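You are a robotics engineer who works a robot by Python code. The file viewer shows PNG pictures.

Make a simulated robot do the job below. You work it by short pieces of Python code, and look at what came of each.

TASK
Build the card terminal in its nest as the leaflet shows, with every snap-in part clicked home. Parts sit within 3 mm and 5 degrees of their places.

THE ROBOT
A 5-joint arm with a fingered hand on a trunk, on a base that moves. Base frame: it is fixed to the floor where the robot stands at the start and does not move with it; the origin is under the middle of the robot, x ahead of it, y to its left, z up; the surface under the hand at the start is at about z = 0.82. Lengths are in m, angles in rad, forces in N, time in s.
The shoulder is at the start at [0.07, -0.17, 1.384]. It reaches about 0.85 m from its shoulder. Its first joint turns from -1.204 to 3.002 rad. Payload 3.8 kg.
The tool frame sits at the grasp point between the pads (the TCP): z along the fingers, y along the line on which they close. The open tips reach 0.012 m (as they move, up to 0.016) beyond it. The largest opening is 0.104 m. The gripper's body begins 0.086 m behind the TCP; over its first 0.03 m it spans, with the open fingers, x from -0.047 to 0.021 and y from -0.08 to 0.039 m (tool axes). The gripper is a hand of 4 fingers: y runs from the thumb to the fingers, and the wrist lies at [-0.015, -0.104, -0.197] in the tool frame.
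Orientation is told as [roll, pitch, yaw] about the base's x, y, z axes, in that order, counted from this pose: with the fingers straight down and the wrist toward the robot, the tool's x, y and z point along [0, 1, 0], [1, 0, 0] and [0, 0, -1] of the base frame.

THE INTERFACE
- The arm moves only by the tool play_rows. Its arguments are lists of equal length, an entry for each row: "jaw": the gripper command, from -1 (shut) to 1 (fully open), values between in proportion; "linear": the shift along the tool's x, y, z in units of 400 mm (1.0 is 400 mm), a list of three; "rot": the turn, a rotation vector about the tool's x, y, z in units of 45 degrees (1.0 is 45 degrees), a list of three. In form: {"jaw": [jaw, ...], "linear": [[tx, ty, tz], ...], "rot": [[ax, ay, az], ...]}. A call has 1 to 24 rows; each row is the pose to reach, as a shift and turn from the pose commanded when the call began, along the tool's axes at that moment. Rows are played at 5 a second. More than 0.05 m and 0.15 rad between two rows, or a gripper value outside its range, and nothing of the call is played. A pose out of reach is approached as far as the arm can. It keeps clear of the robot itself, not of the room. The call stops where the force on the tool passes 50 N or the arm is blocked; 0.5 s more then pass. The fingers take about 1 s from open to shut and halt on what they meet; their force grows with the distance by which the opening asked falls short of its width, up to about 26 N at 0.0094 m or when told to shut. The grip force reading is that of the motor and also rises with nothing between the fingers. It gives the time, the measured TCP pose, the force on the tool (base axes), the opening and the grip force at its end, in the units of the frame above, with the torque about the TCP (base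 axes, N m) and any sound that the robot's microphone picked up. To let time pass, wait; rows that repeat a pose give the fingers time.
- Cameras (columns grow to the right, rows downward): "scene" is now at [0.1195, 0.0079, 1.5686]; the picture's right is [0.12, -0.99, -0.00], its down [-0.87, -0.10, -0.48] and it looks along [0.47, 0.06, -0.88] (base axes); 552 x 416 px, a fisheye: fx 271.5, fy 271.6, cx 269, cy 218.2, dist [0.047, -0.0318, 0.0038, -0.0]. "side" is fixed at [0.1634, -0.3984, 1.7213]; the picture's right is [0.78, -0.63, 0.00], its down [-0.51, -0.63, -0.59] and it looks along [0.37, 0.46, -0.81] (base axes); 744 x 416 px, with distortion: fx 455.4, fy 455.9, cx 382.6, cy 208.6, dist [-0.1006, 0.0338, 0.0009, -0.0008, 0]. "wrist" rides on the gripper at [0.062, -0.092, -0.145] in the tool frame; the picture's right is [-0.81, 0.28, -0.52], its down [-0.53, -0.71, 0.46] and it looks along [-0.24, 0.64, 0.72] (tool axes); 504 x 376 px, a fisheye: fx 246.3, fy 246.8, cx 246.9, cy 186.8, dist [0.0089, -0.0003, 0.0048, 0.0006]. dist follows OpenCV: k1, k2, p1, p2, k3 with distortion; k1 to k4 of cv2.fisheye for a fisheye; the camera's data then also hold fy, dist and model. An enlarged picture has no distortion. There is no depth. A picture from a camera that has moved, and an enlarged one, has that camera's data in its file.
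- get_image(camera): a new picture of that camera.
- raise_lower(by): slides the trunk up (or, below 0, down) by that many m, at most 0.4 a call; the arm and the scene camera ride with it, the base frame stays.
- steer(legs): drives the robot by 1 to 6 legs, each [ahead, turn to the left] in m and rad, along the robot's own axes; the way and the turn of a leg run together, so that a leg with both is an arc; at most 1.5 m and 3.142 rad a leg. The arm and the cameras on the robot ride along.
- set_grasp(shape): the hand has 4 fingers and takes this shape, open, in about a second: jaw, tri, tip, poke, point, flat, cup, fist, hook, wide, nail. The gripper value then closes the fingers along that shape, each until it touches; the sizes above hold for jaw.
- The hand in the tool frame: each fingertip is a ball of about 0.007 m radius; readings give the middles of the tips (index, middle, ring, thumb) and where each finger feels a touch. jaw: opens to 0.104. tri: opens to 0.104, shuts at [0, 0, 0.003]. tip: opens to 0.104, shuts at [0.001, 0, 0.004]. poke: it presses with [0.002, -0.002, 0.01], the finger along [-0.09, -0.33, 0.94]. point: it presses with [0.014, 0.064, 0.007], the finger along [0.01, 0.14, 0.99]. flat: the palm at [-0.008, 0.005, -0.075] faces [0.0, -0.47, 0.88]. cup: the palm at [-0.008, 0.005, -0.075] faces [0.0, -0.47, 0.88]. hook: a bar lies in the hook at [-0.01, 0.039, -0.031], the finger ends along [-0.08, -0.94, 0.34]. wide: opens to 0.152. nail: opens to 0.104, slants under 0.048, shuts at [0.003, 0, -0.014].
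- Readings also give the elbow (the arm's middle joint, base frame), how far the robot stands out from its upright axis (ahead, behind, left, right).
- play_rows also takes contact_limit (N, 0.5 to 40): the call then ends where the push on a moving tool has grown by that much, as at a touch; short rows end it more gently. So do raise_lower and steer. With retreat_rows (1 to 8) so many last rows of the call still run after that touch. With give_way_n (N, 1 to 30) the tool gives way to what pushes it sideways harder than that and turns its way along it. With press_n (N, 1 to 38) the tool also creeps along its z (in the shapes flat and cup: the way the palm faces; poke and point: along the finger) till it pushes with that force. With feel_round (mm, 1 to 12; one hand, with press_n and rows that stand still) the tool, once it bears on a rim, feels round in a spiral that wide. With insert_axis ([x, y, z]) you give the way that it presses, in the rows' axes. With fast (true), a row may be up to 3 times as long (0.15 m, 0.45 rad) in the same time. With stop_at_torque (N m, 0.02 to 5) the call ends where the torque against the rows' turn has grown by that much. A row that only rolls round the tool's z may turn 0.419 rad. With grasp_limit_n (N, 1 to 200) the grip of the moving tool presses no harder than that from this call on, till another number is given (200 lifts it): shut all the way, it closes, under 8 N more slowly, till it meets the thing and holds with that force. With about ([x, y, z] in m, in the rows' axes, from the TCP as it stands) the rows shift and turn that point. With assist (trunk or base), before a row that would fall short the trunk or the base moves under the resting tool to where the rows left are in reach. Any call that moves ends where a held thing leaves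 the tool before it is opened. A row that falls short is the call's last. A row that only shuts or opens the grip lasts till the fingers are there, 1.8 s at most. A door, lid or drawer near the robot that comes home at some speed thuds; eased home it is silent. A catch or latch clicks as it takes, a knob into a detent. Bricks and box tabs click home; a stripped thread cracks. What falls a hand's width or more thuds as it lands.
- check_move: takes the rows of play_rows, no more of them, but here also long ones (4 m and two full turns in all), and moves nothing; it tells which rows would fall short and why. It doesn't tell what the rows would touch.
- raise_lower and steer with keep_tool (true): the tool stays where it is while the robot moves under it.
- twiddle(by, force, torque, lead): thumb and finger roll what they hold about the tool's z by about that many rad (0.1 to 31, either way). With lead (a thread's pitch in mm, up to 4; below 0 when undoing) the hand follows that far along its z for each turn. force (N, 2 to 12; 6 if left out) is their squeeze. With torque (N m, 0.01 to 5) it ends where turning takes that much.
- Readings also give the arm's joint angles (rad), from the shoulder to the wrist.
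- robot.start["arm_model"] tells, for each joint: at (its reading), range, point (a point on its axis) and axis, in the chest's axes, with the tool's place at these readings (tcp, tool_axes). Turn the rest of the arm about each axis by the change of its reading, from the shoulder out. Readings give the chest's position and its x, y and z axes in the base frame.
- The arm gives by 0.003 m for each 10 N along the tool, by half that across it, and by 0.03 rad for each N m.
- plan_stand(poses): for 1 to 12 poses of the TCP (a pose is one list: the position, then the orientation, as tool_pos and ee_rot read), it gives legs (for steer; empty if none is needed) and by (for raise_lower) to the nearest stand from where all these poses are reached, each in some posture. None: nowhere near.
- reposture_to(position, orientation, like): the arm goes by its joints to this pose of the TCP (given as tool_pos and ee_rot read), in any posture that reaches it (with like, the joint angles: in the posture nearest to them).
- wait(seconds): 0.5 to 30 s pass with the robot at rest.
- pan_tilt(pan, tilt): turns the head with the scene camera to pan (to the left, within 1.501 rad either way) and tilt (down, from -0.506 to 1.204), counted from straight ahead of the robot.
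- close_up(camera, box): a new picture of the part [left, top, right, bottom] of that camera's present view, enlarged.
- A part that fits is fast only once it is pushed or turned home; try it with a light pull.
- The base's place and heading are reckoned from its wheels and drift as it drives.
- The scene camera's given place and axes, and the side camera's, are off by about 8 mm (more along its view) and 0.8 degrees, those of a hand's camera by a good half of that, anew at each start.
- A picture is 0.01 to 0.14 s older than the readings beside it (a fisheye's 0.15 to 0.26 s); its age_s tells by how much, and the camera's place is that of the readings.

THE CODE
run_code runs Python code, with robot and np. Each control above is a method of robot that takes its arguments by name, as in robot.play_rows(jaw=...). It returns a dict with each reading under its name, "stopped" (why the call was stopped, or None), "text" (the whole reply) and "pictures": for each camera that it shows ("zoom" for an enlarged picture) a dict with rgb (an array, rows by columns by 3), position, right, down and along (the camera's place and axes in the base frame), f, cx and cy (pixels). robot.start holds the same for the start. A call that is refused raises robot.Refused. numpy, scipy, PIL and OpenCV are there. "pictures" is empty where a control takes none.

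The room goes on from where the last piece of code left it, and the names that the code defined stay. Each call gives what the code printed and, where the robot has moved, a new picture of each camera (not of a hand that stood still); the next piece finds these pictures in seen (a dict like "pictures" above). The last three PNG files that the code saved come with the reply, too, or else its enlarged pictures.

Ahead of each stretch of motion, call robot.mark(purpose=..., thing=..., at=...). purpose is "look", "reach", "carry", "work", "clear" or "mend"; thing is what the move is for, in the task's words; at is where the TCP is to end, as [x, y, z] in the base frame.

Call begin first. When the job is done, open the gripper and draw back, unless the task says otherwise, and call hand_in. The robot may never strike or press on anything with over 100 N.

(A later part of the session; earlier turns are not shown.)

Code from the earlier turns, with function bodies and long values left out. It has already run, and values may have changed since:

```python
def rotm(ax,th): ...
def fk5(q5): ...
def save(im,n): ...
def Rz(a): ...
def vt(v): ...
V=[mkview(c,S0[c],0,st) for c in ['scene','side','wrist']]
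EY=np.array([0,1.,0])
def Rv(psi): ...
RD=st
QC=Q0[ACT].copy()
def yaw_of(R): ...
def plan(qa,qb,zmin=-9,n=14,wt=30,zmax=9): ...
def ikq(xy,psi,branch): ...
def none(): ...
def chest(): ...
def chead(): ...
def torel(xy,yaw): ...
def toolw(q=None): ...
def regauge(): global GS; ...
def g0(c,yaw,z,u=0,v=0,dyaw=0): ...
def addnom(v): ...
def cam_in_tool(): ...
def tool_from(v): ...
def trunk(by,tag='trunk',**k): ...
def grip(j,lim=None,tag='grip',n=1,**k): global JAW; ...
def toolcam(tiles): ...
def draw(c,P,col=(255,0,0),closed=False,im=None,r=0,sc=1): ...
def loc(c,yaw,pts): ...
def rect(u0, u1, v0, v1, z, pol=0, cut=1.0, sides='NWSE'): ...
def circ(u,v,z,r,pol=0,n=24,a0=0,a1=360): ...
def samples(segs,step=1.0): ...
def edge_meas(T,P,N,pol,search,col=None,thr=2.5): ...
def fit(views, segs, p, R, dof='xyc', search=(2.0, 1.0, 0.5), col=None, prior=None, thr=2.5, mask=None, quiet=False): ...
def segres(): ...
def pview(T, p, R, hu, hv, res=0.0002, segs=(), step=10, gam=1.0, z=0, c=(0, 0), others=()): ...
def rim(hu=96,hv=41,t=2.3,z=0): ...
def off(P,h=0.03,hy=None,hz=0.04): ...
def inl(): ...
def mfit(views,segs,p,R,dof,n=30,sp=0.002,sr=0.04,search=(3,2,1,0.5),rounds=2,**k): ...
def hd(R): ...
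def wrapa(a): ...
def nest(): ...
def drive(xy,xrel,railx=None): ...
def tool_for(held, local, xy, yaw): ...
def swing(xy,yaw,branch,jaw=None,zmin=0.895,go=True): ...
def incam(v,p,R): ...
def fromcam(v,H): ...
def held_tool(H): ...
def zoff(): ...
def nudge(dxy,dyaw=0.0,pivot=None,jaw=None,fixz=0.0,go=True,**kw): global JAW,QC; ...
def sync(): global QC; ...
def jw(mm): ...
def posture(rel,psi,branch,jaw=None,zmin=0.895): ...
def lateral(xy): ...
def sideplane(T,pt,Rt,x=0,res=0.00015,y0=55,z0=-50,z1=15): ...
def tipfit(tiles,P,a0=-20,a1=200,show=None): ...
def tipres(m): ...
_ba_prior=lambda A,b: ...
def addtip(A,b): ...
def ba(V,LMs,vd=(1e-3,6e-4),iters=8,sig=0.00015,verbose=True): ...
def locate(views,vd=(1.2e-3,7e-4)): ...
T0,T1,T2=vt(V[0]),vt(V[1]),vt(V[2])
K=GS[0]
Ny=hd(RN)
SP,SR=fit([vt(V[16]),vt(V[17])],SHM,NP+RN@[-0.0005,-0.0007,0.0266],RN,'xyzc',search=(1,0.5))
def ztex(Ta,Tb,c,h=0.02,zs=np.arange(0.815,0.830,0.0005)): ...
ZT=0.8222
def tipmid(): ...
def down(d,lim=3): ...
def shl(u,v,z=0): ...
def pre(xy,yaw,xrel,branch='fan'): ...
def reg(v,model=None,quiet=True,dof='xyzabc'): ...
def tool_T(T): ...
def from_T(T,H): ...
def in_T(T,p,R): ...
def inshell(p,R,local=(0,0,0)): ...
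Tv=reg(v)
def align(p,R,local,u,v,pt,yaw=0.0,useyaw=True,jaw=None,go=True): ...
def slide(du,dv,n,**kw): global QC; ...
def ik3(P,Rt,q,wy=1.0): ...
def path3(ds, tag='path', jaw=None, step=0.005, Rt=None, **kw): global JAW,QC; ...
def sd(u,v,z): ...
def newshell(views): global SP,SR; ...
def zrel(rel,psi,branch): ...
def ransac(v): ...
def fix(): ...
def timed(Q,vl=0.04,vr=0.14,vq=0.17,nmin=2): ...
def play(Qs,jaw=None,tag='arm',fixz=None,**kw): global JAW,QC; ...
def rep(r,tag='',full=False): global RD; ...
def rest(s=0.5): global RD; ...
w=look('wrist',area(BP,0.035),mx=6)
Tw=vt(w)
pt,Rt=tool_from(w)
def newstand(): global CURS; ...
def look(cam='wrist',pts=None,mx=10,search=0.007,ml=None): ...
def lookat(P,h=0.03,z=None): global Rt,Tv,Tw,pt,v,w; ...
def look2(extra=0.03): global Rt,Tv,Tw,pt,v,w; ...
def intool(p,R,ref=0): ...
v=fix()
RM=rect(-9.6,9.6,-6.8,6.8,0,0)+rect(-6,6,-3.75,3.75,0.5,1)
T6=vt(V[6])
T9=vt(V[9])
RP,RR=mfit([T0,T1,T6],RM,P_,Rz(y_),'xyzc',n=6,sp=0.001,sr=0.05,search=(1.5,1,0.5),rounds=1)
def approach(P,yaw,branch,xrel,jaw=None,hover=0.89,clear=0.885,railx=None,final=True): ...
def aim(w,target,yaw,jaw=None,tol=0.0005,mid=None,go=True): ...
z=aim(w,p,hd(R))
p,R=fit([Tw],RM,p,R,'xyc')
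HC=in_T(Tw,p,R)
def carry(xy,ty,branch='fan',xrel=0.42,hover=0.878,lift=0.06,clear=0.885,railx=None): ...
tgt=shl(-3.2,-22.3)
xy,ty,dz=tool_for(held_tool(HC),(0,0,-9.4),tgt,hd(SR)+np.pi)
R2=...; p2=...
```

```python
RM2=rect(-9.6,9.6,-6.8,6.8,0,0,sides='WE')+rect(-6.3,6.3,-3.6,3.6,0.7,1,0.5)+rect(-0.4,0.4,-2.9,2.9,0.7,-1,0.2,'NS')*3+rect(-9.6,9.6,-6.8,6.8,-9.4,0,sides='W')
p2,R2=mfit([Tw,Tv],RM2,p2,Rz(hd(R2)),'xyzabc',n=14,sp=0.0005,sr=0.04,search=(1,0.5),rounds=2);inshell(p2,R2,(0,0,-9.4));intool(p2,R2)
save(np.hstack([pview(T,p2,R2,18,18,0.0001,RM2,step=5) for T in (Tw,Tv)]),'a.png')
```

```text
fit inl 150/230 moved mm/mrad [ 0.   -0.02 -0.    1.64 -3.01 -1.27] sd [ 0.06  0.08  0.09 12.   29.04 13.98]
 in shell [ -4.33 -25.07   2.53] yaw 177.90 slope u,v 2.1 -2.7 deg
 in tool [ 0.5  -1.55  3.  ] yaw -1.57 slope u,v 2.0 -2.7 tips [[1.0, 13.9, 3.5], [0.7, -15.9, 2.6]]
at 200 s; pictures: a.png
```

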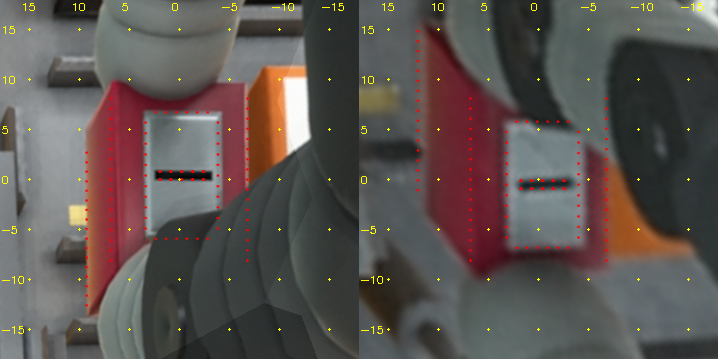

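```python
HC=in_T(Tw,p2,R2)
h=align(p2,R2,(0,0,-9.4),-2.5,-22.3,pt,yaw=179.5)
down((h+15.5)/1000*K,3);rest();look2(0.02)
p2,R2=mfit([Tw,Tv],RM2,*from_T(Tw,HC),'xyzabc',n=10,sp=0.0005,sr=0.04,search=(1,0.5),rounds=2);inshell(p2,R2,(0,0,-9.4));intool(p2,R2)
save(np.hstack([pview(T,p2,R2,22,22,0.00012,RM2,step=5) for T in (Tw,Tv)]),'a.png')
```

```text
nudge [1.99 2.66] yaw 1.60 dz 5.44
nudge [0.5078, 0.0298, 0.8777] F [0.0, -0.3, 0.5] w 0.0131 g 7.2 | touch: [[0.0014, 0.0085, 0.0047], -, -, [0.0015, -0.0108, 0.0049]]
  dq [ 2. -2.  3.  3. -0.]
 height in shell now 7.95
trunk [0.5087, 0.0284, 0.8544] F [0.3, 0.3, 0.2] w 0.0132 g 7.2 | touch: [[0.0013, 0.0089, 0.0044], -, -, [0.0003, -0.011, 0.0046]]
  chest z 1.1704 moved -0.0213 dq [-0. -0.  4. -4. -2.]
rest z 0.8543 w 0.0132 g 7.7 ['mean force: [0.18, 0.2, -0.12]', 'touch: [[0.0005, 0.0095, 0.0052], -, -, [0.0019, -0.0108, 0.0046]]']
scene 109 111 good 96 d [ 1.1  0.4 -0.3 -0.  -0.5 -0.6] stand [ -1.8   5.9 -31.2]
wrist 9 5 good 4 d [ 0.1 -0.   0.  -0.1  0.   0.1] stand [ -1.8   5.8 -31.3]
 reg wrist inl 546 shift [ 0.17 -0.27 -0.7 ] [-0.1  0.  -1.5]
 reg scene inl 641 shift [ 0.09 -0.49  0.2 ] [ 0.1  0.  -0.5]
 tips in shell [[-16.7, -23.4, -6.7], [13.6, -21.5, -6.3]] tool yaw -179.11
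fit inl 143/230 moved mm/mrad [-0.02  0.01  0.03  0.68 -0.16 -0.26] sd [ 0.08  0.08  0.11 13.12 51.6  21.55]
 in shell [ -1.56 -22.24 -14.6 ] yaw -178.82 slope u,v 3.8 -3.0 deg
 in tool [ 0.61 -1.98  2.04] yaw 0.29 slope u,v 3.8 -2.9 tips [[1.0, 13.9, 3.5], [-0.4, -16.6, 3.1]]
at 204 s; pictures: scene, wrist, side, a.png
```

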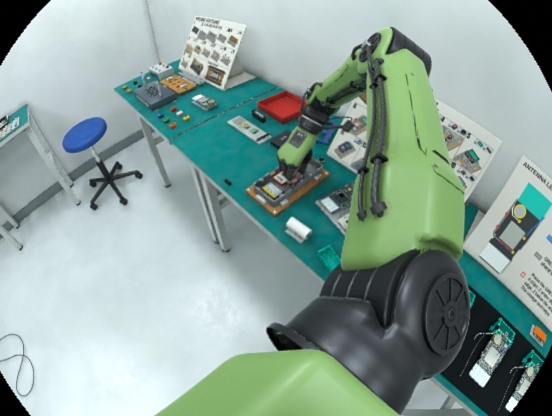

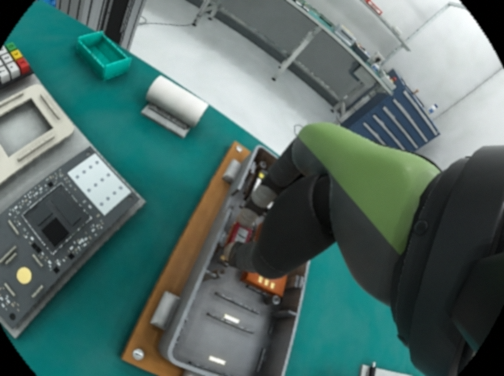

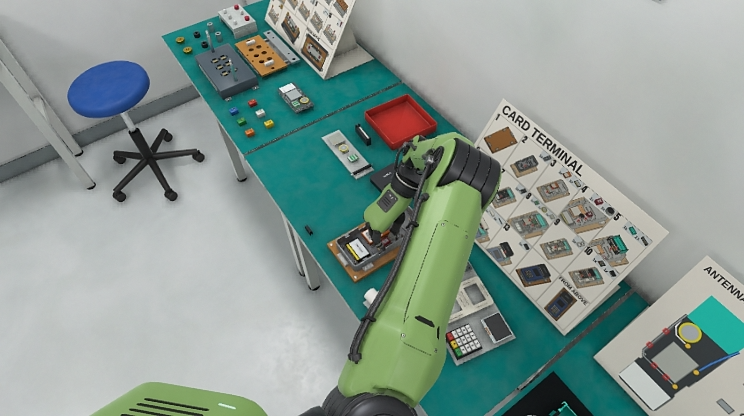

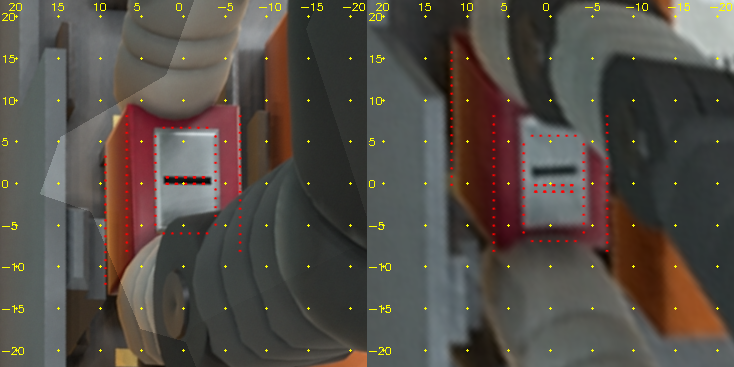

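```python
down(0.0042,2.5);grip(jw(23));trunk(0.014);rest();look2(0.02)
p2,R2=mfit([Tw,Tv],RM2,shl(-1,-22.3,-11),SR@Rz(np.pi)@rotm(EY,-0.3),'xyzabc',n=25,sp=0.0015,sr=0.15,search=(1.5,1,0.5),rounds=2);inshell(p2,R2,(0,0,-9.4))
save(np.hstack([pview(T,p2,R2,26,22,0.00012,RM2,step=5) for T in (Tw,Tv)]),'a.png')
```

```text
trunk [0.5066, 0.0285, 0.8508] F [-0.1, -0.7, -0.2] w 0.0137 g 6.9 | touch: [[0.0013, 0.0092, 0.0051], -, -, [0.0006, -0.0109, 0.0046]]
  chest z 1.1645 moved -0.0059 dq [ 2. -2.  3.  6.  1.]
grip [0.5069, 0.0287, 0.8505] F [-0.9, -0.4, 1.1] w 0.0228 g 0.0 | mean force: [0.08, -0.21, 0.19]
  tips [[0.4, 19.6, 4.8], [-7.7, -4.1, -53.1], [-24.3, -6.4, -60.5], [0.0, -19.9, 3.2]]
trunk [0.5104, 0.0306, 0.8629] F [0.4, 0.0, -0.2] w 0.0255 g 0.1 
  chest z 1.1781 moved 0.0134 dq [ 4. -2.  3.  6.  3.]
rest z 0.8634 w 0.023 g 0.0 ['mean force: [0.01, 0.44, 0.06]']
scene 106 112 good 97 d [ 0.9 -0.   0.  -0.  -0.8 -1.1] stand [ -2.1   5.5 -31.3]
wrist 7 7 good 5 d [ 0.6 -0.1 -1.  -0.3  0.6  0.2] stand [ -2.    5.5 -30.3]
 reg wrist inl 626 shift [ 0.92 -0.    0.38] [ 0.1 -0.   1.9]
 reg scene inl 642 shift [ 0.29 -0.38  0.03] [ 0.1  0.1 -1.9]
 tips in shell [[-23.3, -22.2, 2.3], [15.3, -21.5, 3.2]] tool yaw -179.07
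fit inl 135/230 moved mm/mrad [ -0.01   0.04   0.09   1.03 -14.07   3.4 ] sd [ 0.06  0.08  0.09 12.95 26.64 15.42]
 in shell [ -2.02 -22.32 -19.67] yaw -177.96 slope u,v 18.1 0.6 deg
at 207 s; pictures: scene, wrist, side, a.png
```

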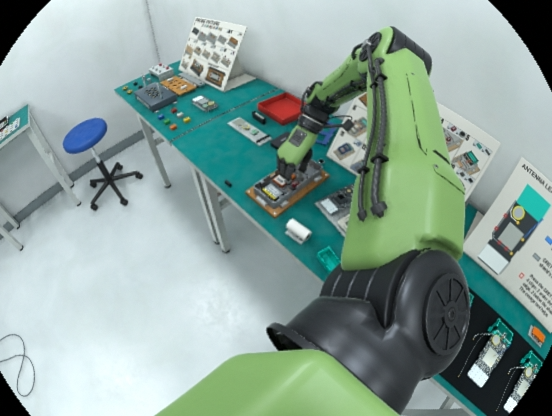

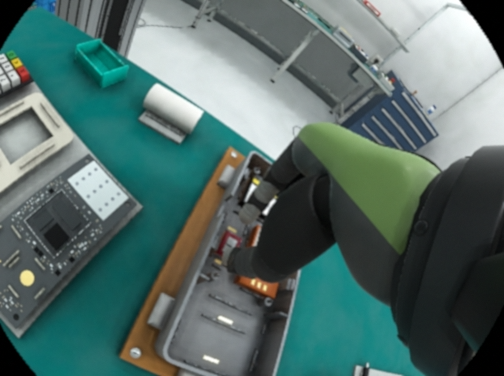

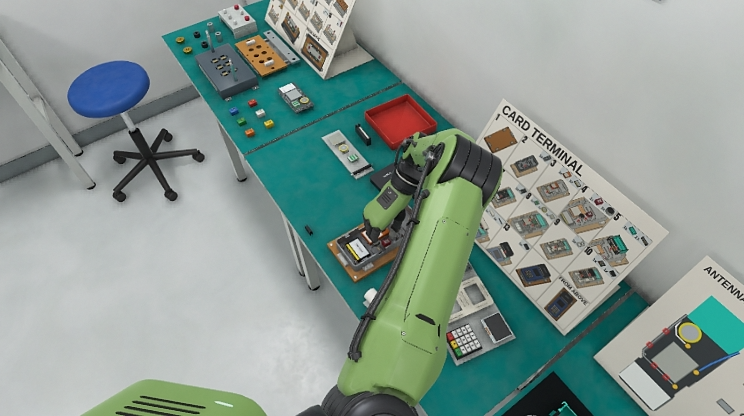

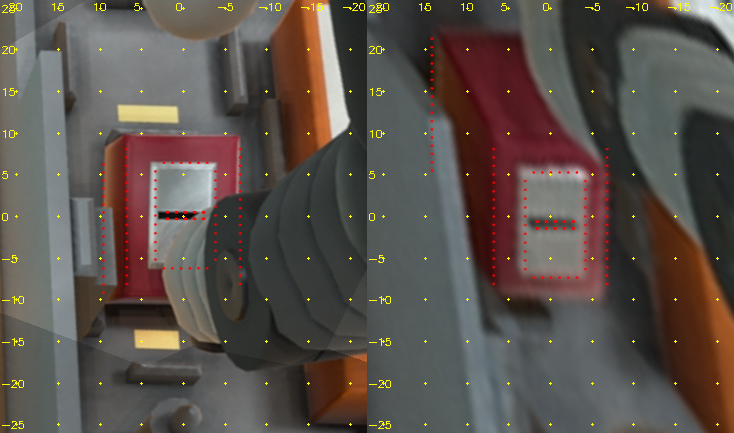

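```python
def tcp_shell(): return SR.T@(pt-SP)/K*1000
def goto(pts,**k):
    t0=tcp_shell();return path3([sd(*(np.array(a,float)-t0)) for a in pts],**k)
print(tcp_shell())
robot.mark(purpose='work',thing='red read head',at=list(shl(-16,-22.3,-7.5)))
goto([(-27,-22.3,6.5)],jaw=-1,grasp_limit_n=9,step=0.005);rest();look2(0.02)
th=-RD['fingertips'][3][1]*1000;print('thumb',th,tcp_shell())
goto([(-21.5-th,-22.3,-7.5),(-8.8-th,-22.3,-7.5)],contact_limit=5);rest();look2(0.02)
p2,R2=mfit([Tw,Tv],RM2,shl(6.5,-22.3,-12),SR@Rz(np.pi)@rotm(EY,-0.1),'xyzabc',n=25,sp=0.0012,sr=0.12,search=(1.5,1,0.5),rounds=2);inshell(p2,R2,(0,0,-9.4))
save(np.hstack([pview(T,p2,R2,26,22,0.00012,RM2,step=5) for T in (Tw,Tv)]),'a.png')
```

```text
[ -4.4227 -21.8587   6.463 ]
tilt max 1.1 5 rows
path [0.485, 0.029, 0.8633] F [-0.2, 0.2, -0.2] w 0.0 g 5.1 
  dq [ 4. -1.  2.  4. -7.] chest z 1.1781
rest z 0.8636 w 0.0 g 9.3 ['mean force: [-0.3, -0.04, 0.41]']
scene 104 109 good 98 d [ 0.6 -0.1  0.  -0.  -0.7 -1. ] stand [ -1.7   5.7 -31.3]
wrist 6 4 good 4 d [ 1.8 -0.2 -1.7  0.  -0.1 -0.6] stand [ -1.8   5.3 -29.5]
 reg wrist inl 514 shift [ 0.96 -0.07  0.51] [ 0.1 -0.   2.1]
 reg scene inl 664 shift [ 0.3  -0.38  0.  ] [ 0.1  0.1 -1.7]
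 tips in shell [[-29.2, -24.6, 2.7], [-19.6, -21.9, 2.7]] tool yaw -178.55
thumb 7.3 [-26.7199 -22.3799   6.0334]
tilt max 1.3 6 rows
path [0.4964, 0.0287, 0.8502] F [-0.7, 1.0, 0.4] w 0.0 g 8.9 
  dq [ 2. -1.  0. 11. -8.] chest z 1.1767
rest z 0.8501 w 0.0 g 9.0 ['mean force: [-1.39, -0.55, 0.29]']
scene 112 113 good 100 d [ 0.7 -0.1  0.1 -0.  -0.7 -1. ] stand [ -1.7   5.6 -31.2]
wrist 8 6 good 4 d [ 0.2 -0.3 -0.1 -0.3  0.  -0.2] stand [ -1.3   5.4 -31.5]
 reg wrist inl 474 shift [ 0.29 -0.1   0.57] [ 0.  -0.  -0.1]
 reg scene inl 659 shift [ 0.95 -0.53  0.02] [ 0.   0.  -0.4]
 tips in shell [[-17.3, -24.7, -10.7], [-8.7, -21.9, -10.7]] tool yaw -178.70
fit inl 114/230 moved mm/mrad [ 0.    0.01  0.   -0.09 -1.38  0.01] sd [ 0.06  0.1   0.12 15.1  31.31 16.52]
 in shell [  6.99 -21.75 -22.23] yaw -176.02 slope u,v 12.6 -0.7 deg
at 211 s; pictures: scene, wrist, side, a.png
```

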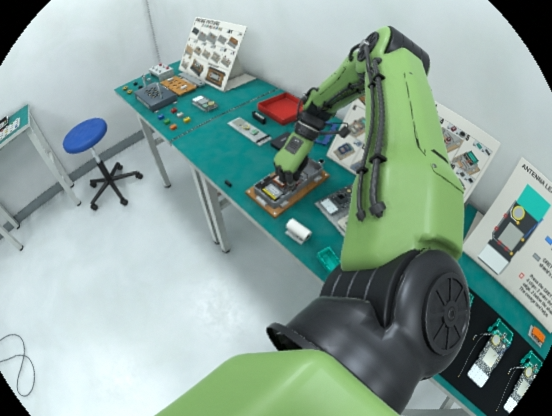

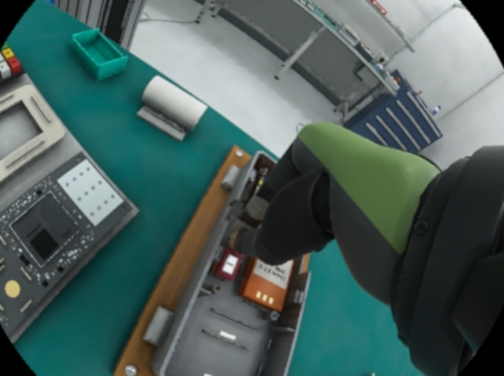

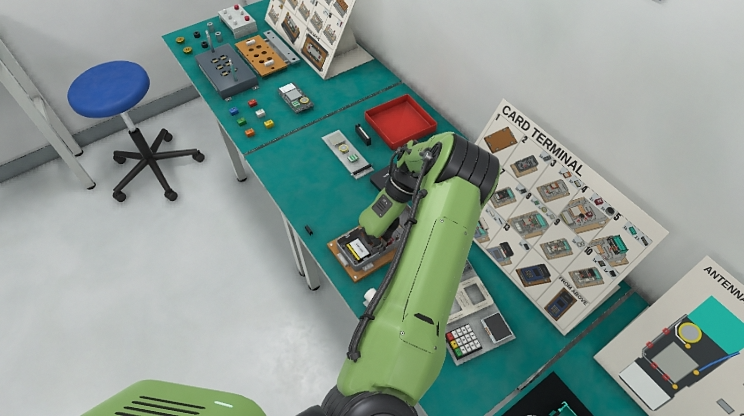

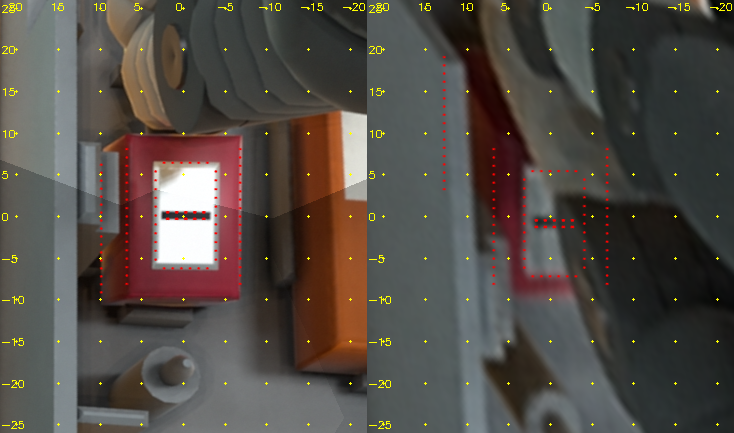

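```python
goto([(-17.5,-22,-2),(-12,-21.5,4.5),(2.5,-21.3,3.5)],step=0.009)
r=down(0.011,12);rest();look2(0.02)
p2,R2=mfit([Tw,Tv],RM2,shl(5.8,-22.3,-13.5),SR@Rz(np.pi),'xyzabc',n=20,sp=0.001,sr=0.08,search=(1.5,1,0.5),rounds=2);inshell(p2,R2,(0,0,-9.4))
save(np.hstack([pview(T,p2,R2,26,22,0.00012,RM2,step=5) for T in (Tw,Tv)]),'a.png')
```

```text
tilt max 0.8 4 rows
path [0.5139, 0.029, 0.8613] F [0.0, -0.1, 0.6] w 0.0 g 9.1 
  dq [ 1. -1. -1. 14. -6.] chest z 1.1767
trunk [0.514, 0.03, 0.8544] F [0.8, -1.4, 11.5] w 0.0 g 9.3 | touch: [-, -, -, [0.0021, -0.0061, 0.0077]] | heard: snap
  chest z 1.1679 moved -0.0088 dq [ 3.  4. -6. 17. -1.]
rest z 0.8544 w 0.0 g 8.9 ['mean force: [1.1, -1.55, 11.53]', 'touch: [-, -, -, [0.002, -0.0053, 0.0075]]']
scene 112 112 good 102 d [ 0.6  0.2 -0.2 -0.  -0.7 -1. ] stand [ -1.7   6.  -31.5]
wrist 9 7 good 4 d [ 1.4 -0.  -0.9 -0.2 -0.1 -0.6] stand [ -1.5   5.6 -30.8]
 reg wrist inl 627 shift [ 1.81 -0.13  0.23] [ 0.  -0.   2.1]
 reg scene inl 642 shift [ 0.88 -0.52 -0.1 ] [ 0.1  0.1 -1.6]
 tips in shell [[-1.9, -22.8, -6.2], [6.1, -20.4, -5.0]] tool yaw -178.71
fit inl 97/230 moved mm/mrad [-0.03  0.01  0.02 -0.31  8.36 -3.12] sd [ 0.11  0.06  0.16 12.13 74.3  17.34]
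 in shell [  5.53 -20.82 -21.56] yaw -177.84 slope u,v 2.9 -12.1 deg
at 214 s; pictures: scene, wrist, side, a.png
```

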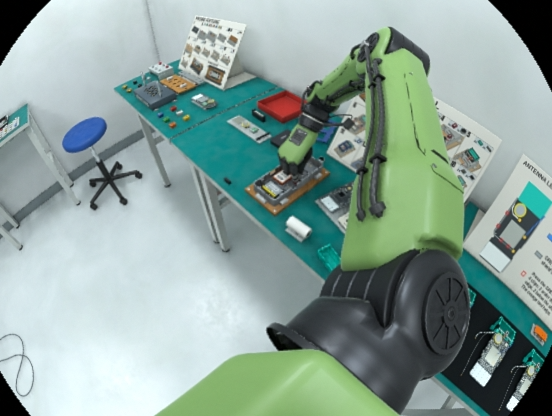

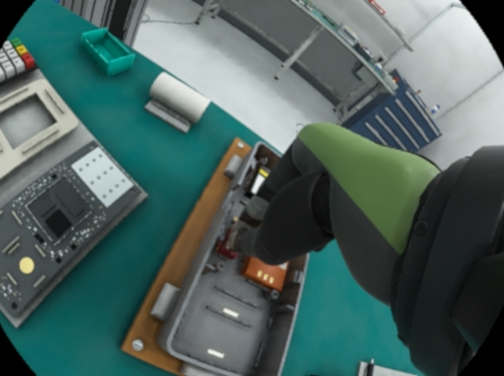

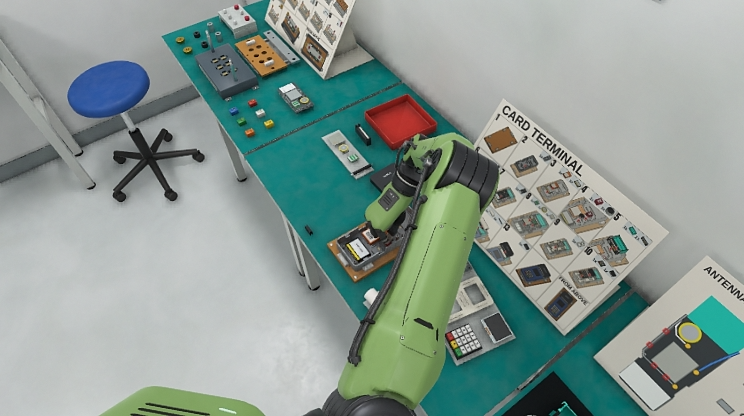

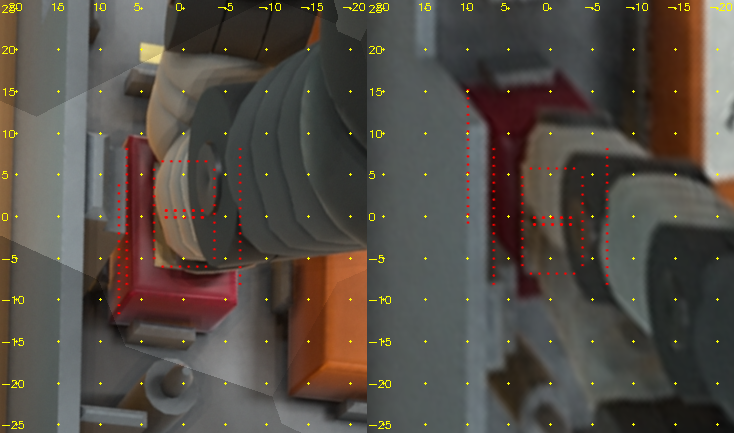

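```python
newshell([v])
KM=circ(0,0,0,8.4,-1,36)
P_,y_=g0((0.642,0.066),0,0.832,2.2,-36.3,0)
KP,KR=mfit([T0,T1,T2],KM,P_,Rz(0),'xyz',n=5,sp=0.001,search=(1.5,1,0.5),rounds=1);print(KP,KP[2]-ZT,np.median(fit.last[0]))
save(np.hstack([pview(T,KP,KR,18,16,0.00009,KM+circ(0,0,-1.3,10,0,36)+circ(0,0,-7.5,10,0,36),step=5) for T in (T0,T1,T2)]),'a.png')
rel,psi=torel(KP,Ny+np.pi/2);q=ikq(rel,psi,'fan');print(rel,q,fk5(q)[0][2]+chest()[0][2])
```

```text
fit inl 638/1018 moved mm/mrad [ 0.82 -0.58  0.    0.    0.   -1.91] sd [0.04 0.03 0.46]
shell in nest [-0.1947 -0.6021 26.8114] 0.17267010068058794
fit inl 73/108 moved mm/mrad [ 0.    0.01 -0.01  0.    0.    0.  ] sd [0.15 0.14 0.19]
[0.6495 0.0295 0.8296] 0.0073654520230402865 -4.55525062003176e-05
[ 0.441  -0.5915] [-0.9255  1.8262  1.2706  0.2987  1.8284] 0.806339747216198
at 214 s; pictures: a.png
```

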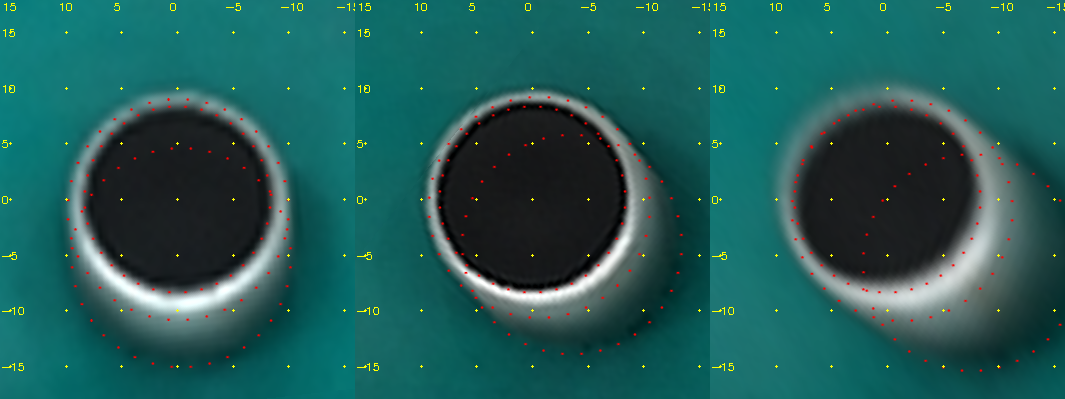

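```python
sync()
robot.mark(purpose='reach',thing='speaker',at=[KP[0],KP[1],0.833])
approach(KP,Ny+np.pi/2,'fan',0.441,jaw=jw(31),hover=0.882,clear=0.88)
lookat(KP,0.02);p,R=fit([Tw],KM,KP,KR,'xy');intool(p,R)
z=aim(w,p,None)
down(z-0.8290,2.5);rest();lookat(KP,0.02);p,R=fit([Tw],KM,p,R,'xy');intool(p,R)
save(pview(Tw,p,R,25,30,0.00015,KM,step=5),'a.png')
```

```text
trunk [0.5147, 0.0302, 0.9298] F [-0.3, 0.3, -0.1] w 0.0 g 8.9 
  chest z 1.2465 moved 0.0788 dq [ 0. -3.  6.  0. -3.]
14 rows; min [ 0.4207 -0.589  -0.3647] max [ 0.4403 -0.4574 -0.3137] tilt 0.4
goal rel [ 0.4389 -0.589 ] psi -0.2 [-0.9255  1.8197  1.2837  0.2856  1.822 ] z 0.882 zmin 0.882 slope [ 0.925  -0.5426]
arm [0.6492, 0.0414, 0.8807] F [-0.5, 0.4, 0.3] w 0.0324 g 0.1 
  dq [ 1. -7.  6. -7. -2.] chest z 1.2492
rest z 0.8808 w 0.0324 g 0.1 ['mean force: [0.13, 0.24, 0.23]']
scene 129 128 good 121 d [ 1.2  0.  -0.  -0.  -0.1 -0.2] stand [ -2.    5.3 -31.4]
wrist 20 26 good 14 d [ 1.8 -0.8  1.2  0.8 -0.2 -0.7] stand [ -1.6   5.2 -31.4]
fit inl 21/36 moved mm/mrad [0.13 0.15 0.   0.   0.   0.  ] sd [0.14 0.14]
 in tool [-3.33  3.83 51.4 ] yaw -86.46 slope u,v 0.0 0.0 tips [[-0.2, 21.8, 3.8], [-0.5, -23.8, 3.2]]
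nudge [3.05 4.71] yaw 0.00 dz 6.01
nudge [0.6505, 0.0491, 0.8868] F [0.1, 1.1, 0.4] w 0.0324 g 0.1 
  dq [ 1. -5.  5. -5. -1.]
trunk [0.6504, 0.0467, 0.8342] F [0.3, 0.8, 0.6] w 0.0324 g 0.1 
  chest z 1.1938 moved -0.0554 dq [ 1. -7.  4. -5. -3.]
rest z 0.8338 w 0.0324 g 0.1 ['mean force: [0.32, -0.36, 0.32]']
scene 118 118 good 113 d [ 1.1  0.5 -0.3 -0.  -0.2 -0.3] stand [ -2.    5.9 -31.4]
wrist 19 18 good 11 d [ 1.5 -1.2  0.6  0.   0.4 -1. ] stand [ -2.1   5.1 -31.6]
fit inl 20/36 moved mm/mrad [-0.29 -0.31  0.    0.    0.    0.  ] sd [0.12 0.19]
 in tool [-0.43 -1.43  4.68] yaw -86.46 slope u,v 0.0 0.0 tips [[-0.2, 21.8, 3.8], [-0.5, -23.8, 3.2]]
at 224 s; pictures: scene, wrist, side, a.png
```

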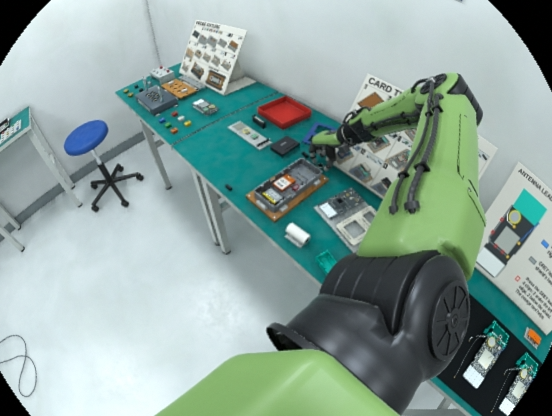

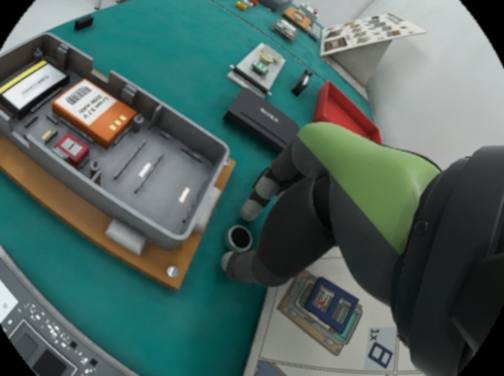

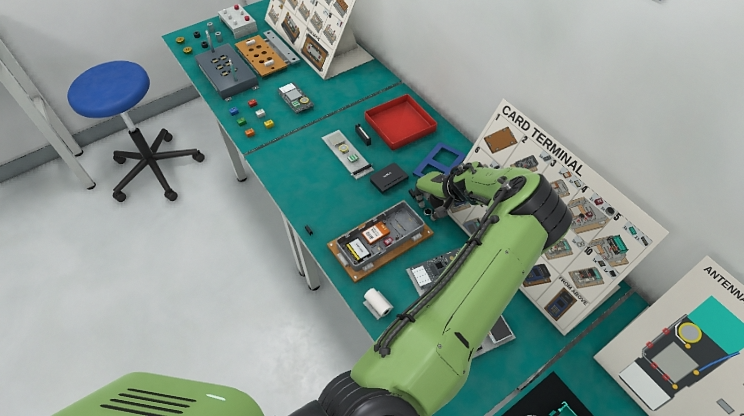

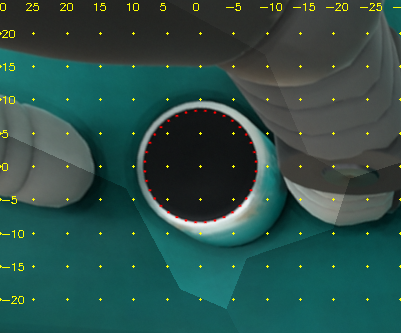

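```python
path3([[0,0,-0.0014]],jaw=jw(26));grip(-1,5);off(KP,0.014)
HC=in_T(Tw,p+[0,0,0.0014],R)
tgt=shl(-26.5,-21.35);ty=hd(SR)+np.pi;xy=tgt[:2]-(Rv(ty)@[0,-0.001,0])[:2]
robot.mark(purpose='carry',thing='speaker',at=[xy[0],xy[1],0.854])
carry(xy,ty,hover=0.872,xrel=torel(xy,0)[0][0],lift=0.05,clear=0.878)
look2(0.02)
KM2=KM+circ(0,0,-1.1,10,0,36)
p0_,_=from_T(Tw,HC);p2,R2=mfit([Tw,Tv],KM,p0_,SR,'xyzab',n=12,sp=0.0008,sr=0.06,search=(1.5,1,0.5),rounds=2,prior=dict(a=0.1,b=0.1));inshell(p2,R2,(0,0,-3.6));intool(p2,R2)
save(np.hstack([pview(T,p2,R2,20,20,0.0001,KM2,step=5) for T in (Tw,Tv)]),'a.png')
```

```text
tilt max 0.4 1 rows
path [0.6506, 0.0478, 0.8324] F [-0.5, 1.1, 1.5] w 0.0286 g 8.8 | touch: [[0.0033, 0.0216, 0.0118], -, -, -]
  dq [ 4. -6.  6. -8. -9.] chest z 1.1921
grip [0.6508, 0.0476, 0.8323] F [0.1, 0.4, 3.6] w 0.0203 g 4.8 | mean force: [-0.13, 0.04, 2.74] | touch: [[0.0021, 0.0139, 0.008], -, -, [0.001, -0.0109, 0.0057]]
  tips [[0.7, 15.8, 3.5], [-8.2, -4.2, -52.1], [-25.1, -7.3, -59.2], [0.1, -14.3, 2.1]]
trunk [0.6505, 0.0472, 0.8835] F [-0.1, -0.1, -0.2] w 0.0189 g 3.4 | touch: [[-0.0002, 0.0103, 0.0046], -, -, [-0.0015, -0.0107, 0.0052]]
  chest z 1.2477 moved 0.0556 dq [  0.  -8.   9. -11.  -9.]
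rest z 0.8838 w 0.0189 g 2.9 ['mean force: [0.23, 0.31, -0.25]', 'touch: [[-0.001, 0.0095, 0.0051], -, -, [-0.0006, -0.0099, 0.0049]]']
14 rows; min [ 0.4198 -0.5862 -0.3587] max [ 0.445  -0.4251 -0.3245] tilt 0.2
goal rel [ 0.4198 -0.4251] psi 90.1 [-1.0286  2.1717  1.3269  1.0619  0.7854] z 0.923 zmin 0.889 slope [ 1.4912 -0.1941]
arm [0.4824, 0.0291, 0.9228] F [-0.1, 0.7, -0.3] w 0.0189 g 2.8 | touch: [[-0.0021, 0.0107, 0.0056], -, -, [-0.0008, -0.0103, 0.0051]]
  dq [ 8. -4.  1. 10.  9.] chest z 1.2452
trunk [0.4833, 0.0282, 0.8753] F [0.1, -0.5, 1.4] w 0.0189 g 2.4 | touch: [[-0.0012, 0.0098, 0.0056], -, -, [-0.0013, -0.01, 0.0046]]
  chest z 1.198 moved -0.0472 dq [ 6. -3.  5. -1.  9.]
rest z 0.8749 w 0.0189 g 2.8 ['mean force: [-0.04, 0.05, -0.12]', 'touch: [[-0.0004, 0.0096, 0.0054], -, -, [-0.0014, -0.0095, 0.0051]]']
scene 103 110 good 100 d [ 0.6  0.2 -0.2 -0.  -0.4 -0.6] stand [ -1.6   6.1 -31.4]
wrist 11 9 good 5 d [ 1.8 -0.4 -1.4 -0.3 -0.6 -0.8] stand [ -1.7   5.2 -30.4]
 reg wrist inl 564 shift [ 0.76  0.59 -0.08] [ 0.1 -0.1  3.8]
 reg scene inl 630 shift [ 0.06  0.13 -0.08] [ 0.1  0.1 -1. ]
 tips in shell [[-44.5, -23.1, 13.4], [-13.9, -23.8, 15.1]] tool yaw 179.53
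fit inl 47/72 moved mm/mrad [-0.01  0.   -0.02 -2.34  2.18  0.  ] sd [ 0.12  0.11  0.16 20.06 22.16]
 in shell [-29.26 -22.36  10.65] yaw 0.43 slope u,v 0.0 1.1 deg
 in tool [-1.26 -0.41  3.03] yaw -179.09 slope u,v 0.0 1.1 tips [[-0.5, 14.9, 4.0], [0.0, -15.9, 2.1]]
at 232 s; pictures: scene, wrist, side, a.png
```

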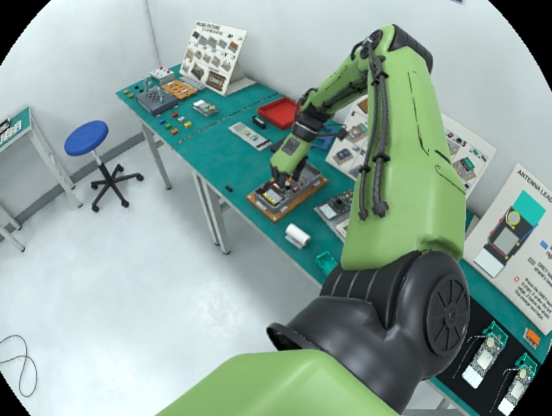

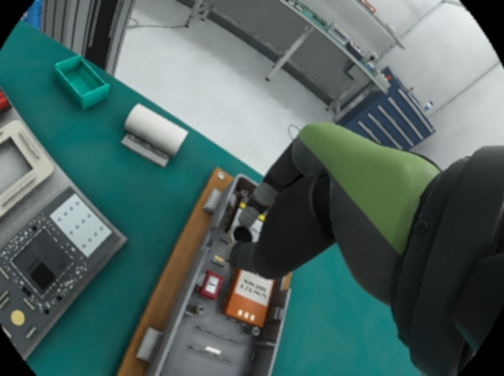

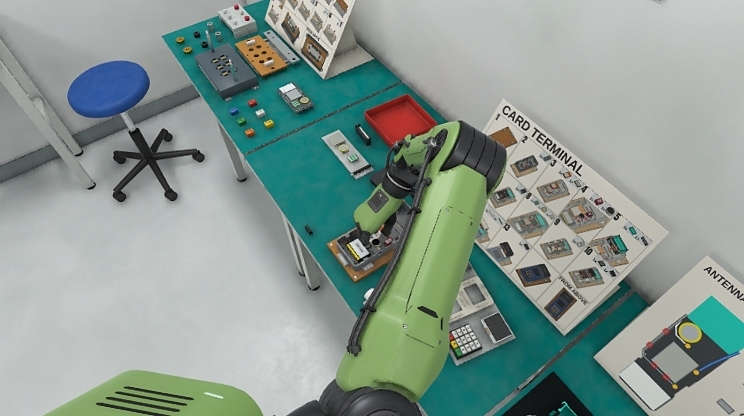

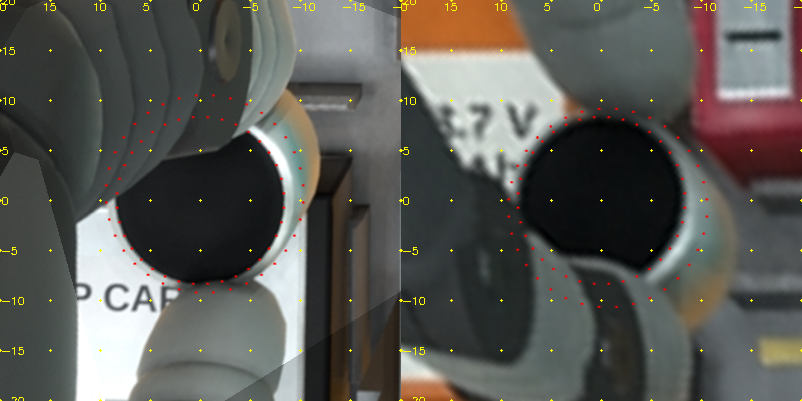

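```python
HC=in_T(Tw,p2,R2)
h=align(p2,R2,(0,0,0),-26.7,-21.35,pt,useyaw=False)
down((h+4.5)/1000*K,2.5);rest();look2(0.02)
p2,R2=mfit([Tw,Tv],KM,*from_T(Tw,HC),'xyzab',n=12,sp=0.0008,sr=0.05,search=(1.5,1,0.5),rounds=2,prior=dict(a=0.1,b=0.1));inshell(p2,R2,(0,0,0));intool(p2,R2)
save(np.hstack([pview(T,p2,R2,20,20,0.00012,KM2,step=5,others=[(circ(-26.7,-21.35,-19.3,11,0,36),SP,SR,(0,255,255))]) for T in (Tw,Tv)]),'a.png')
```

```text
nudge [2.64 0.93] yaw 0.00 dz 2.12
nudge [0.486, 0.0294, 0.8783] F [-0.1, -0.8, -0.1] w 0.0189 g 3.6 | touch: [[-0.0012, 0.0099, 0.0045], -, -, [-0.0011, -0.0105, 0.0043]]
  dq [ 3. -4.  3.  3.  6.]
 height in shell now 16.37
trunk [0.4865, 0.0292, 0.8569] F [-0.5, -0.2, 0.3] w 0.017 g 2.9 | touch: [[-0.0005, 0.0094, 0.0039], -, -, [-0.0022, -0.0102, 0.0058]]
  chest z 1.1783 moved -0.0197 dq [ 3. -4.  4. -2.  6.]
rest z 0.8568 w 0.012 g 0.3 ['mean force: [-0.19, -0.09, 0.12]']
scene 106 111 good 101 d [ 0.6 -0.1  0.1 -0.  -0.7 -1. ] stand [ -1.8   5.7 -31.3]
wrist 6 5 good 3 d [ 1.5 -0.4 -1.3  0.2 -0.1 -1.6] stand [ -1.    5.3 -30.5]
 reg wrist inl 492 shift [0.74 0.33 0.48] [ 0.  -0.   3.6]
 reg scene inl 653 shift [0.01 0.05 0.03] [0.1 0.  1.3]
 tips in shell [[-38.7, -23.4, -4.8], [-16.0, -22.7, -3.8]] tool yaw 179.51
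fit inl 11/72 moved mm/mrad [  0.08  -0.04  -0.05  18.19 -17.11   0.  ] sd [ 0.22  0.22  0.31 35.76 38.55]
 in shell [-26.03 -21.78  -4.34] yaw 0.40 slope u,v 1.5 -1.2 deg
 in tool [-0.94 -0.62  3.02] yaw -179.10 slope u,v 1.5 -1.2 tips [[0.8, 12.1, 3.6], [-0.1, -10.7, 2.4]]
at 235 s; pictures: scene, wrist, side, a.png
```

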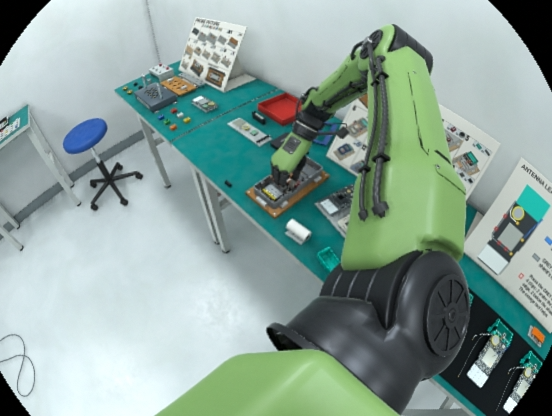

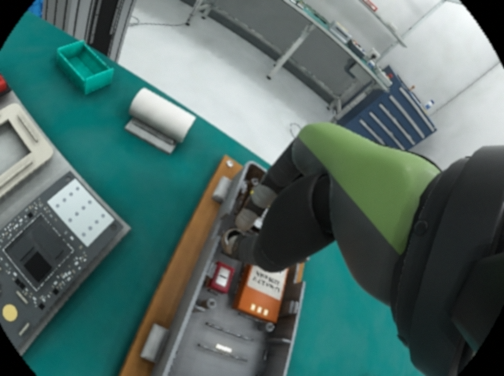

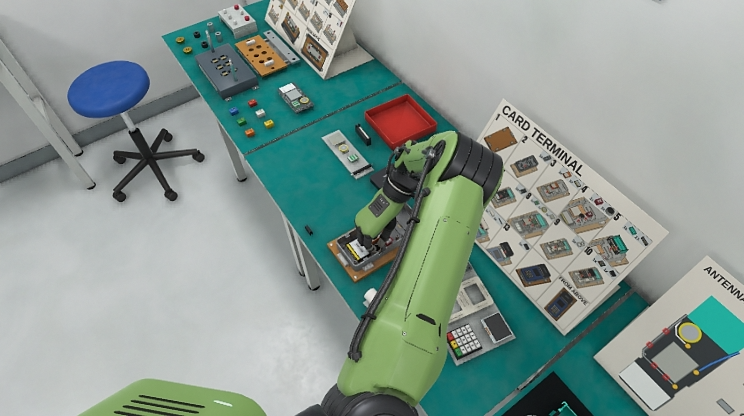

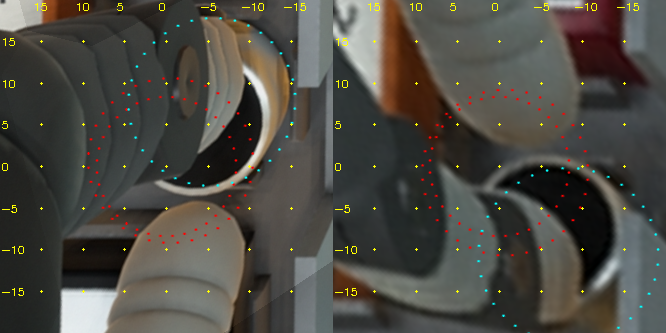

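```python
p2,R2=mfit([Tw,Tv],KM,shl(-26.7,-21.35,-15),SR,'xyzab',n=25,sp=0.001,sr=0.1,search=(1.5,1,0.5),rounds=2,prior=dict(a=0.2,b=0.2));inshell(p2,R2,(0,0,0))
save(np.hstack([pview(T,p2,R2,20,20,0.0001,KM2,step=5) for T in (Tw,Tv)]),'a.png')
```

```text
fit inl 38/72 moved mm/mrad [ 0.01 -0.    0.   -3.44  3.07  0.  ] sd [ 0.13  0.1   0.14 27.58 27.64]
 in shell [-26.71 -21.15 -14.79] yaw -0.04 slope u,v -0.8 0.6 deg
at 235 s; pictures: a.png
```

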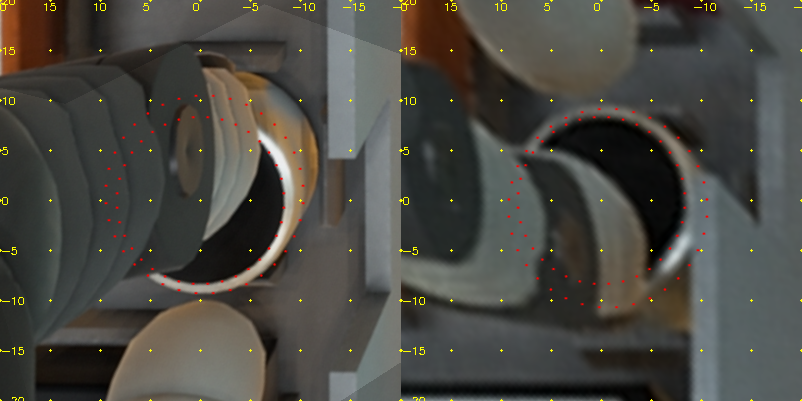

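```python
robot.mark(purpose='work',thing='speaker',at=list(shl(-26.7,-21.35,-5)))
grip(-1,9);r=down(0.0095,12);rest();none()
```

```text
grip [0.4865, 0.0291, 0.8568] F [0.0, -0.8, -0.4] w 0.0 g 2.8 | mean force: [0.36, -0.58, -0.5] | stopped in row 1: the held thing left the tool; the commanded pose is now the measured one
  tips [[2.4, 4.1, 3.7], [-8.5, -4.1, -49.1], [-24.9, -7.2, -57.4], [0.1, -6.4, 4.5]]
trunk [0.4868, 0.03, 0.8529] F [-0.3, -0.4, 5.0] w 0.0 g 8.6 | touch: [[0.0029, 0.0023, 0.0079], -, -, -] | heard: snap | stopped: contact
  chest z 1.1693 moved -0.0090 dq [12. -1. -6. 20. 13.]
rest z 0.8528 w 0.0 g 9.5 ['mean force: [0.29, -1.16, 5.84]']
at 238 s; pictures: scene, wrist, side
```

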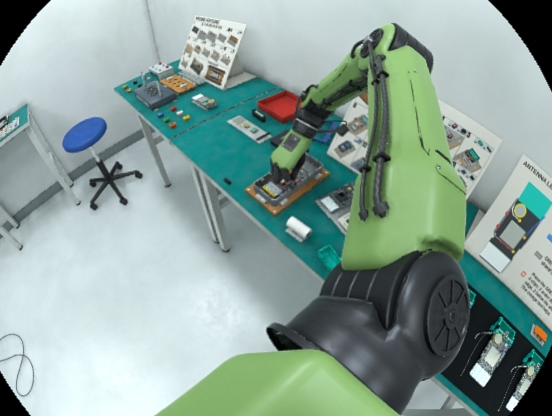

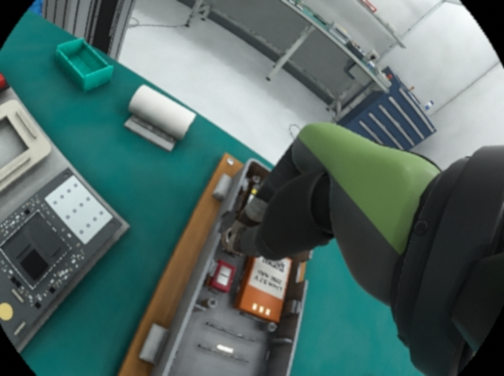

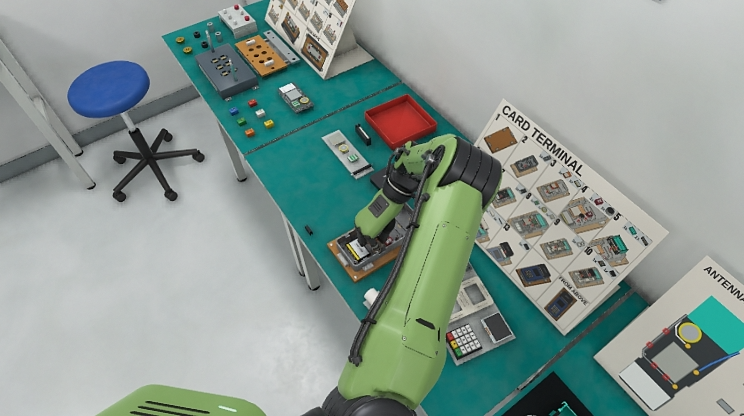

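```python
T19=vt(V[19]);T18=vt(V[18])
YM=rect(-16.9,16.9,28.9,31.3,0,1,0.5,'WE')+rect(-16.9,16.9,-31.3,-28.9,0,1,0.5,'WE')+rect(-16.9,16.9,28.9,31.3,0,1,0.3,'NS')*2+rect(-16.9,16.9,-31.3,-28.9,0,1,0.3,'NS')*2
YW=rect(14.6,16.9,-28,28,-2.5,1,0.5,'NS')+rect(-16.9,-14.6,-28,28,-2.5,1,0.5,'NS')
P_,y_=g0((0.392,-0.188),-17,0.8425,-1.1,-0.8,0)
YP,YR=mfit([T0,T1,T2],YM,P_,Rz(y_),'xyzc',n=5,sp=0.0007,sr=0.02,search=(1.5,1,0.5),rounds=1);segres();print(YP,np.degrees(hd(YR)),YP[2]-ZT)
a,b=fit([T0,T1,T2],YW,YP,YR,'xz');segres()
save(np.hstack([pview(T,YP,YR,26,40,0.00015,YM+YW+rect(-16.9,16.9,-31.3,31.3,-18),step=5) for T in (T0,T1,T2)]),'a.png')
PM=rect(-6.7,6.7,-28,28,0,0,0.5,'NS')+rect(-5.4,-1.3,-24.5,24.5,0.3,1,0.5)
P_,y_=g0((0.665,0.325),0,0.845,9.4,0.0,172.6)
PP,PR=mfit([T0,T1,T6,T9],PM,P_,Rz(y_),'xyzc',n=6,sp=0.0007,sr=0.02,search=(1.5,1,0.5),rounds=1);segres();print(PP,np.degrees(hd(PR)),PP[2]-ZT)
PB=rect(-6.7,6.7,-31.5,31.5,-20)+rect(-6.7,6.7,-31.5,31.5,9)
save(np.vstack([np.hstack([pview(T,PP,PR,20,45,0.00012,PM+PB,step=5,gam=0.6) for T in TT]) for TT in ((T0,T1),(T6,T9))]),'b.png')
```

```text
fit inl 200/408 moved mm/mrad [-0.    0.   -0.01  0.    0.    0.06] sd [0.11 0.04 0.11 2.51]
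[(0, 0.02), (1, 0.35), (2, 0.19), (3, 0.01), (4, 0.05), (6, 0.05), (8, 0.01), (10, 0.01)]
[(0, -0.01), (1, -0.38), (2, 0.2), (3, 0.32), (4, -0.03), (5, -0.24), (6, -0.03), (7, -0.24), (8, -0.08), (9, -0.0), (10, -0.08), (11, -0.0)]
[(0, -0.0), (1, -0.27), (2, 0.11), (3, 0.27), (4, -0.41), (6, -0.41), (8, 0.01), (10, 0.01)]
[ 0.3935 -0.1913  0.8428] -16.88707443132509 0.020623291061965254
fit inl 211/660 moved mm/mrad [ 0.61  0.   -1.31  0.    0.    0.  ] sd [0.03 0.12]
[(0, 0.39), (1, 0.3), (3, 0.03)]
[(0, 0.45), (1, 0.27), (3, -0.05)]
[(0, 0.23), (1, 0.44), (2, -0.08), (3, -0.0)]
fit inl 301/848 moved mm/mrad [0.05 0.08 0.13 0.   0.   0.34] sd [0.17 0.32 0.31 1.97]
[(0, 0.04), (1, -0.14), (2, -0.25), (3, -0.31), (4, 0.19), (5, 0.08)]
[(0, -0.18), (1, -0.02), (2, 0.02), (3, -0.0), (4, 0.08), (5, -0.09)]
[0.6796 0.3287 0.8412] 172.1184730426282 0.019028824648269937
at 238 s; pictures: a.png, b.png
```

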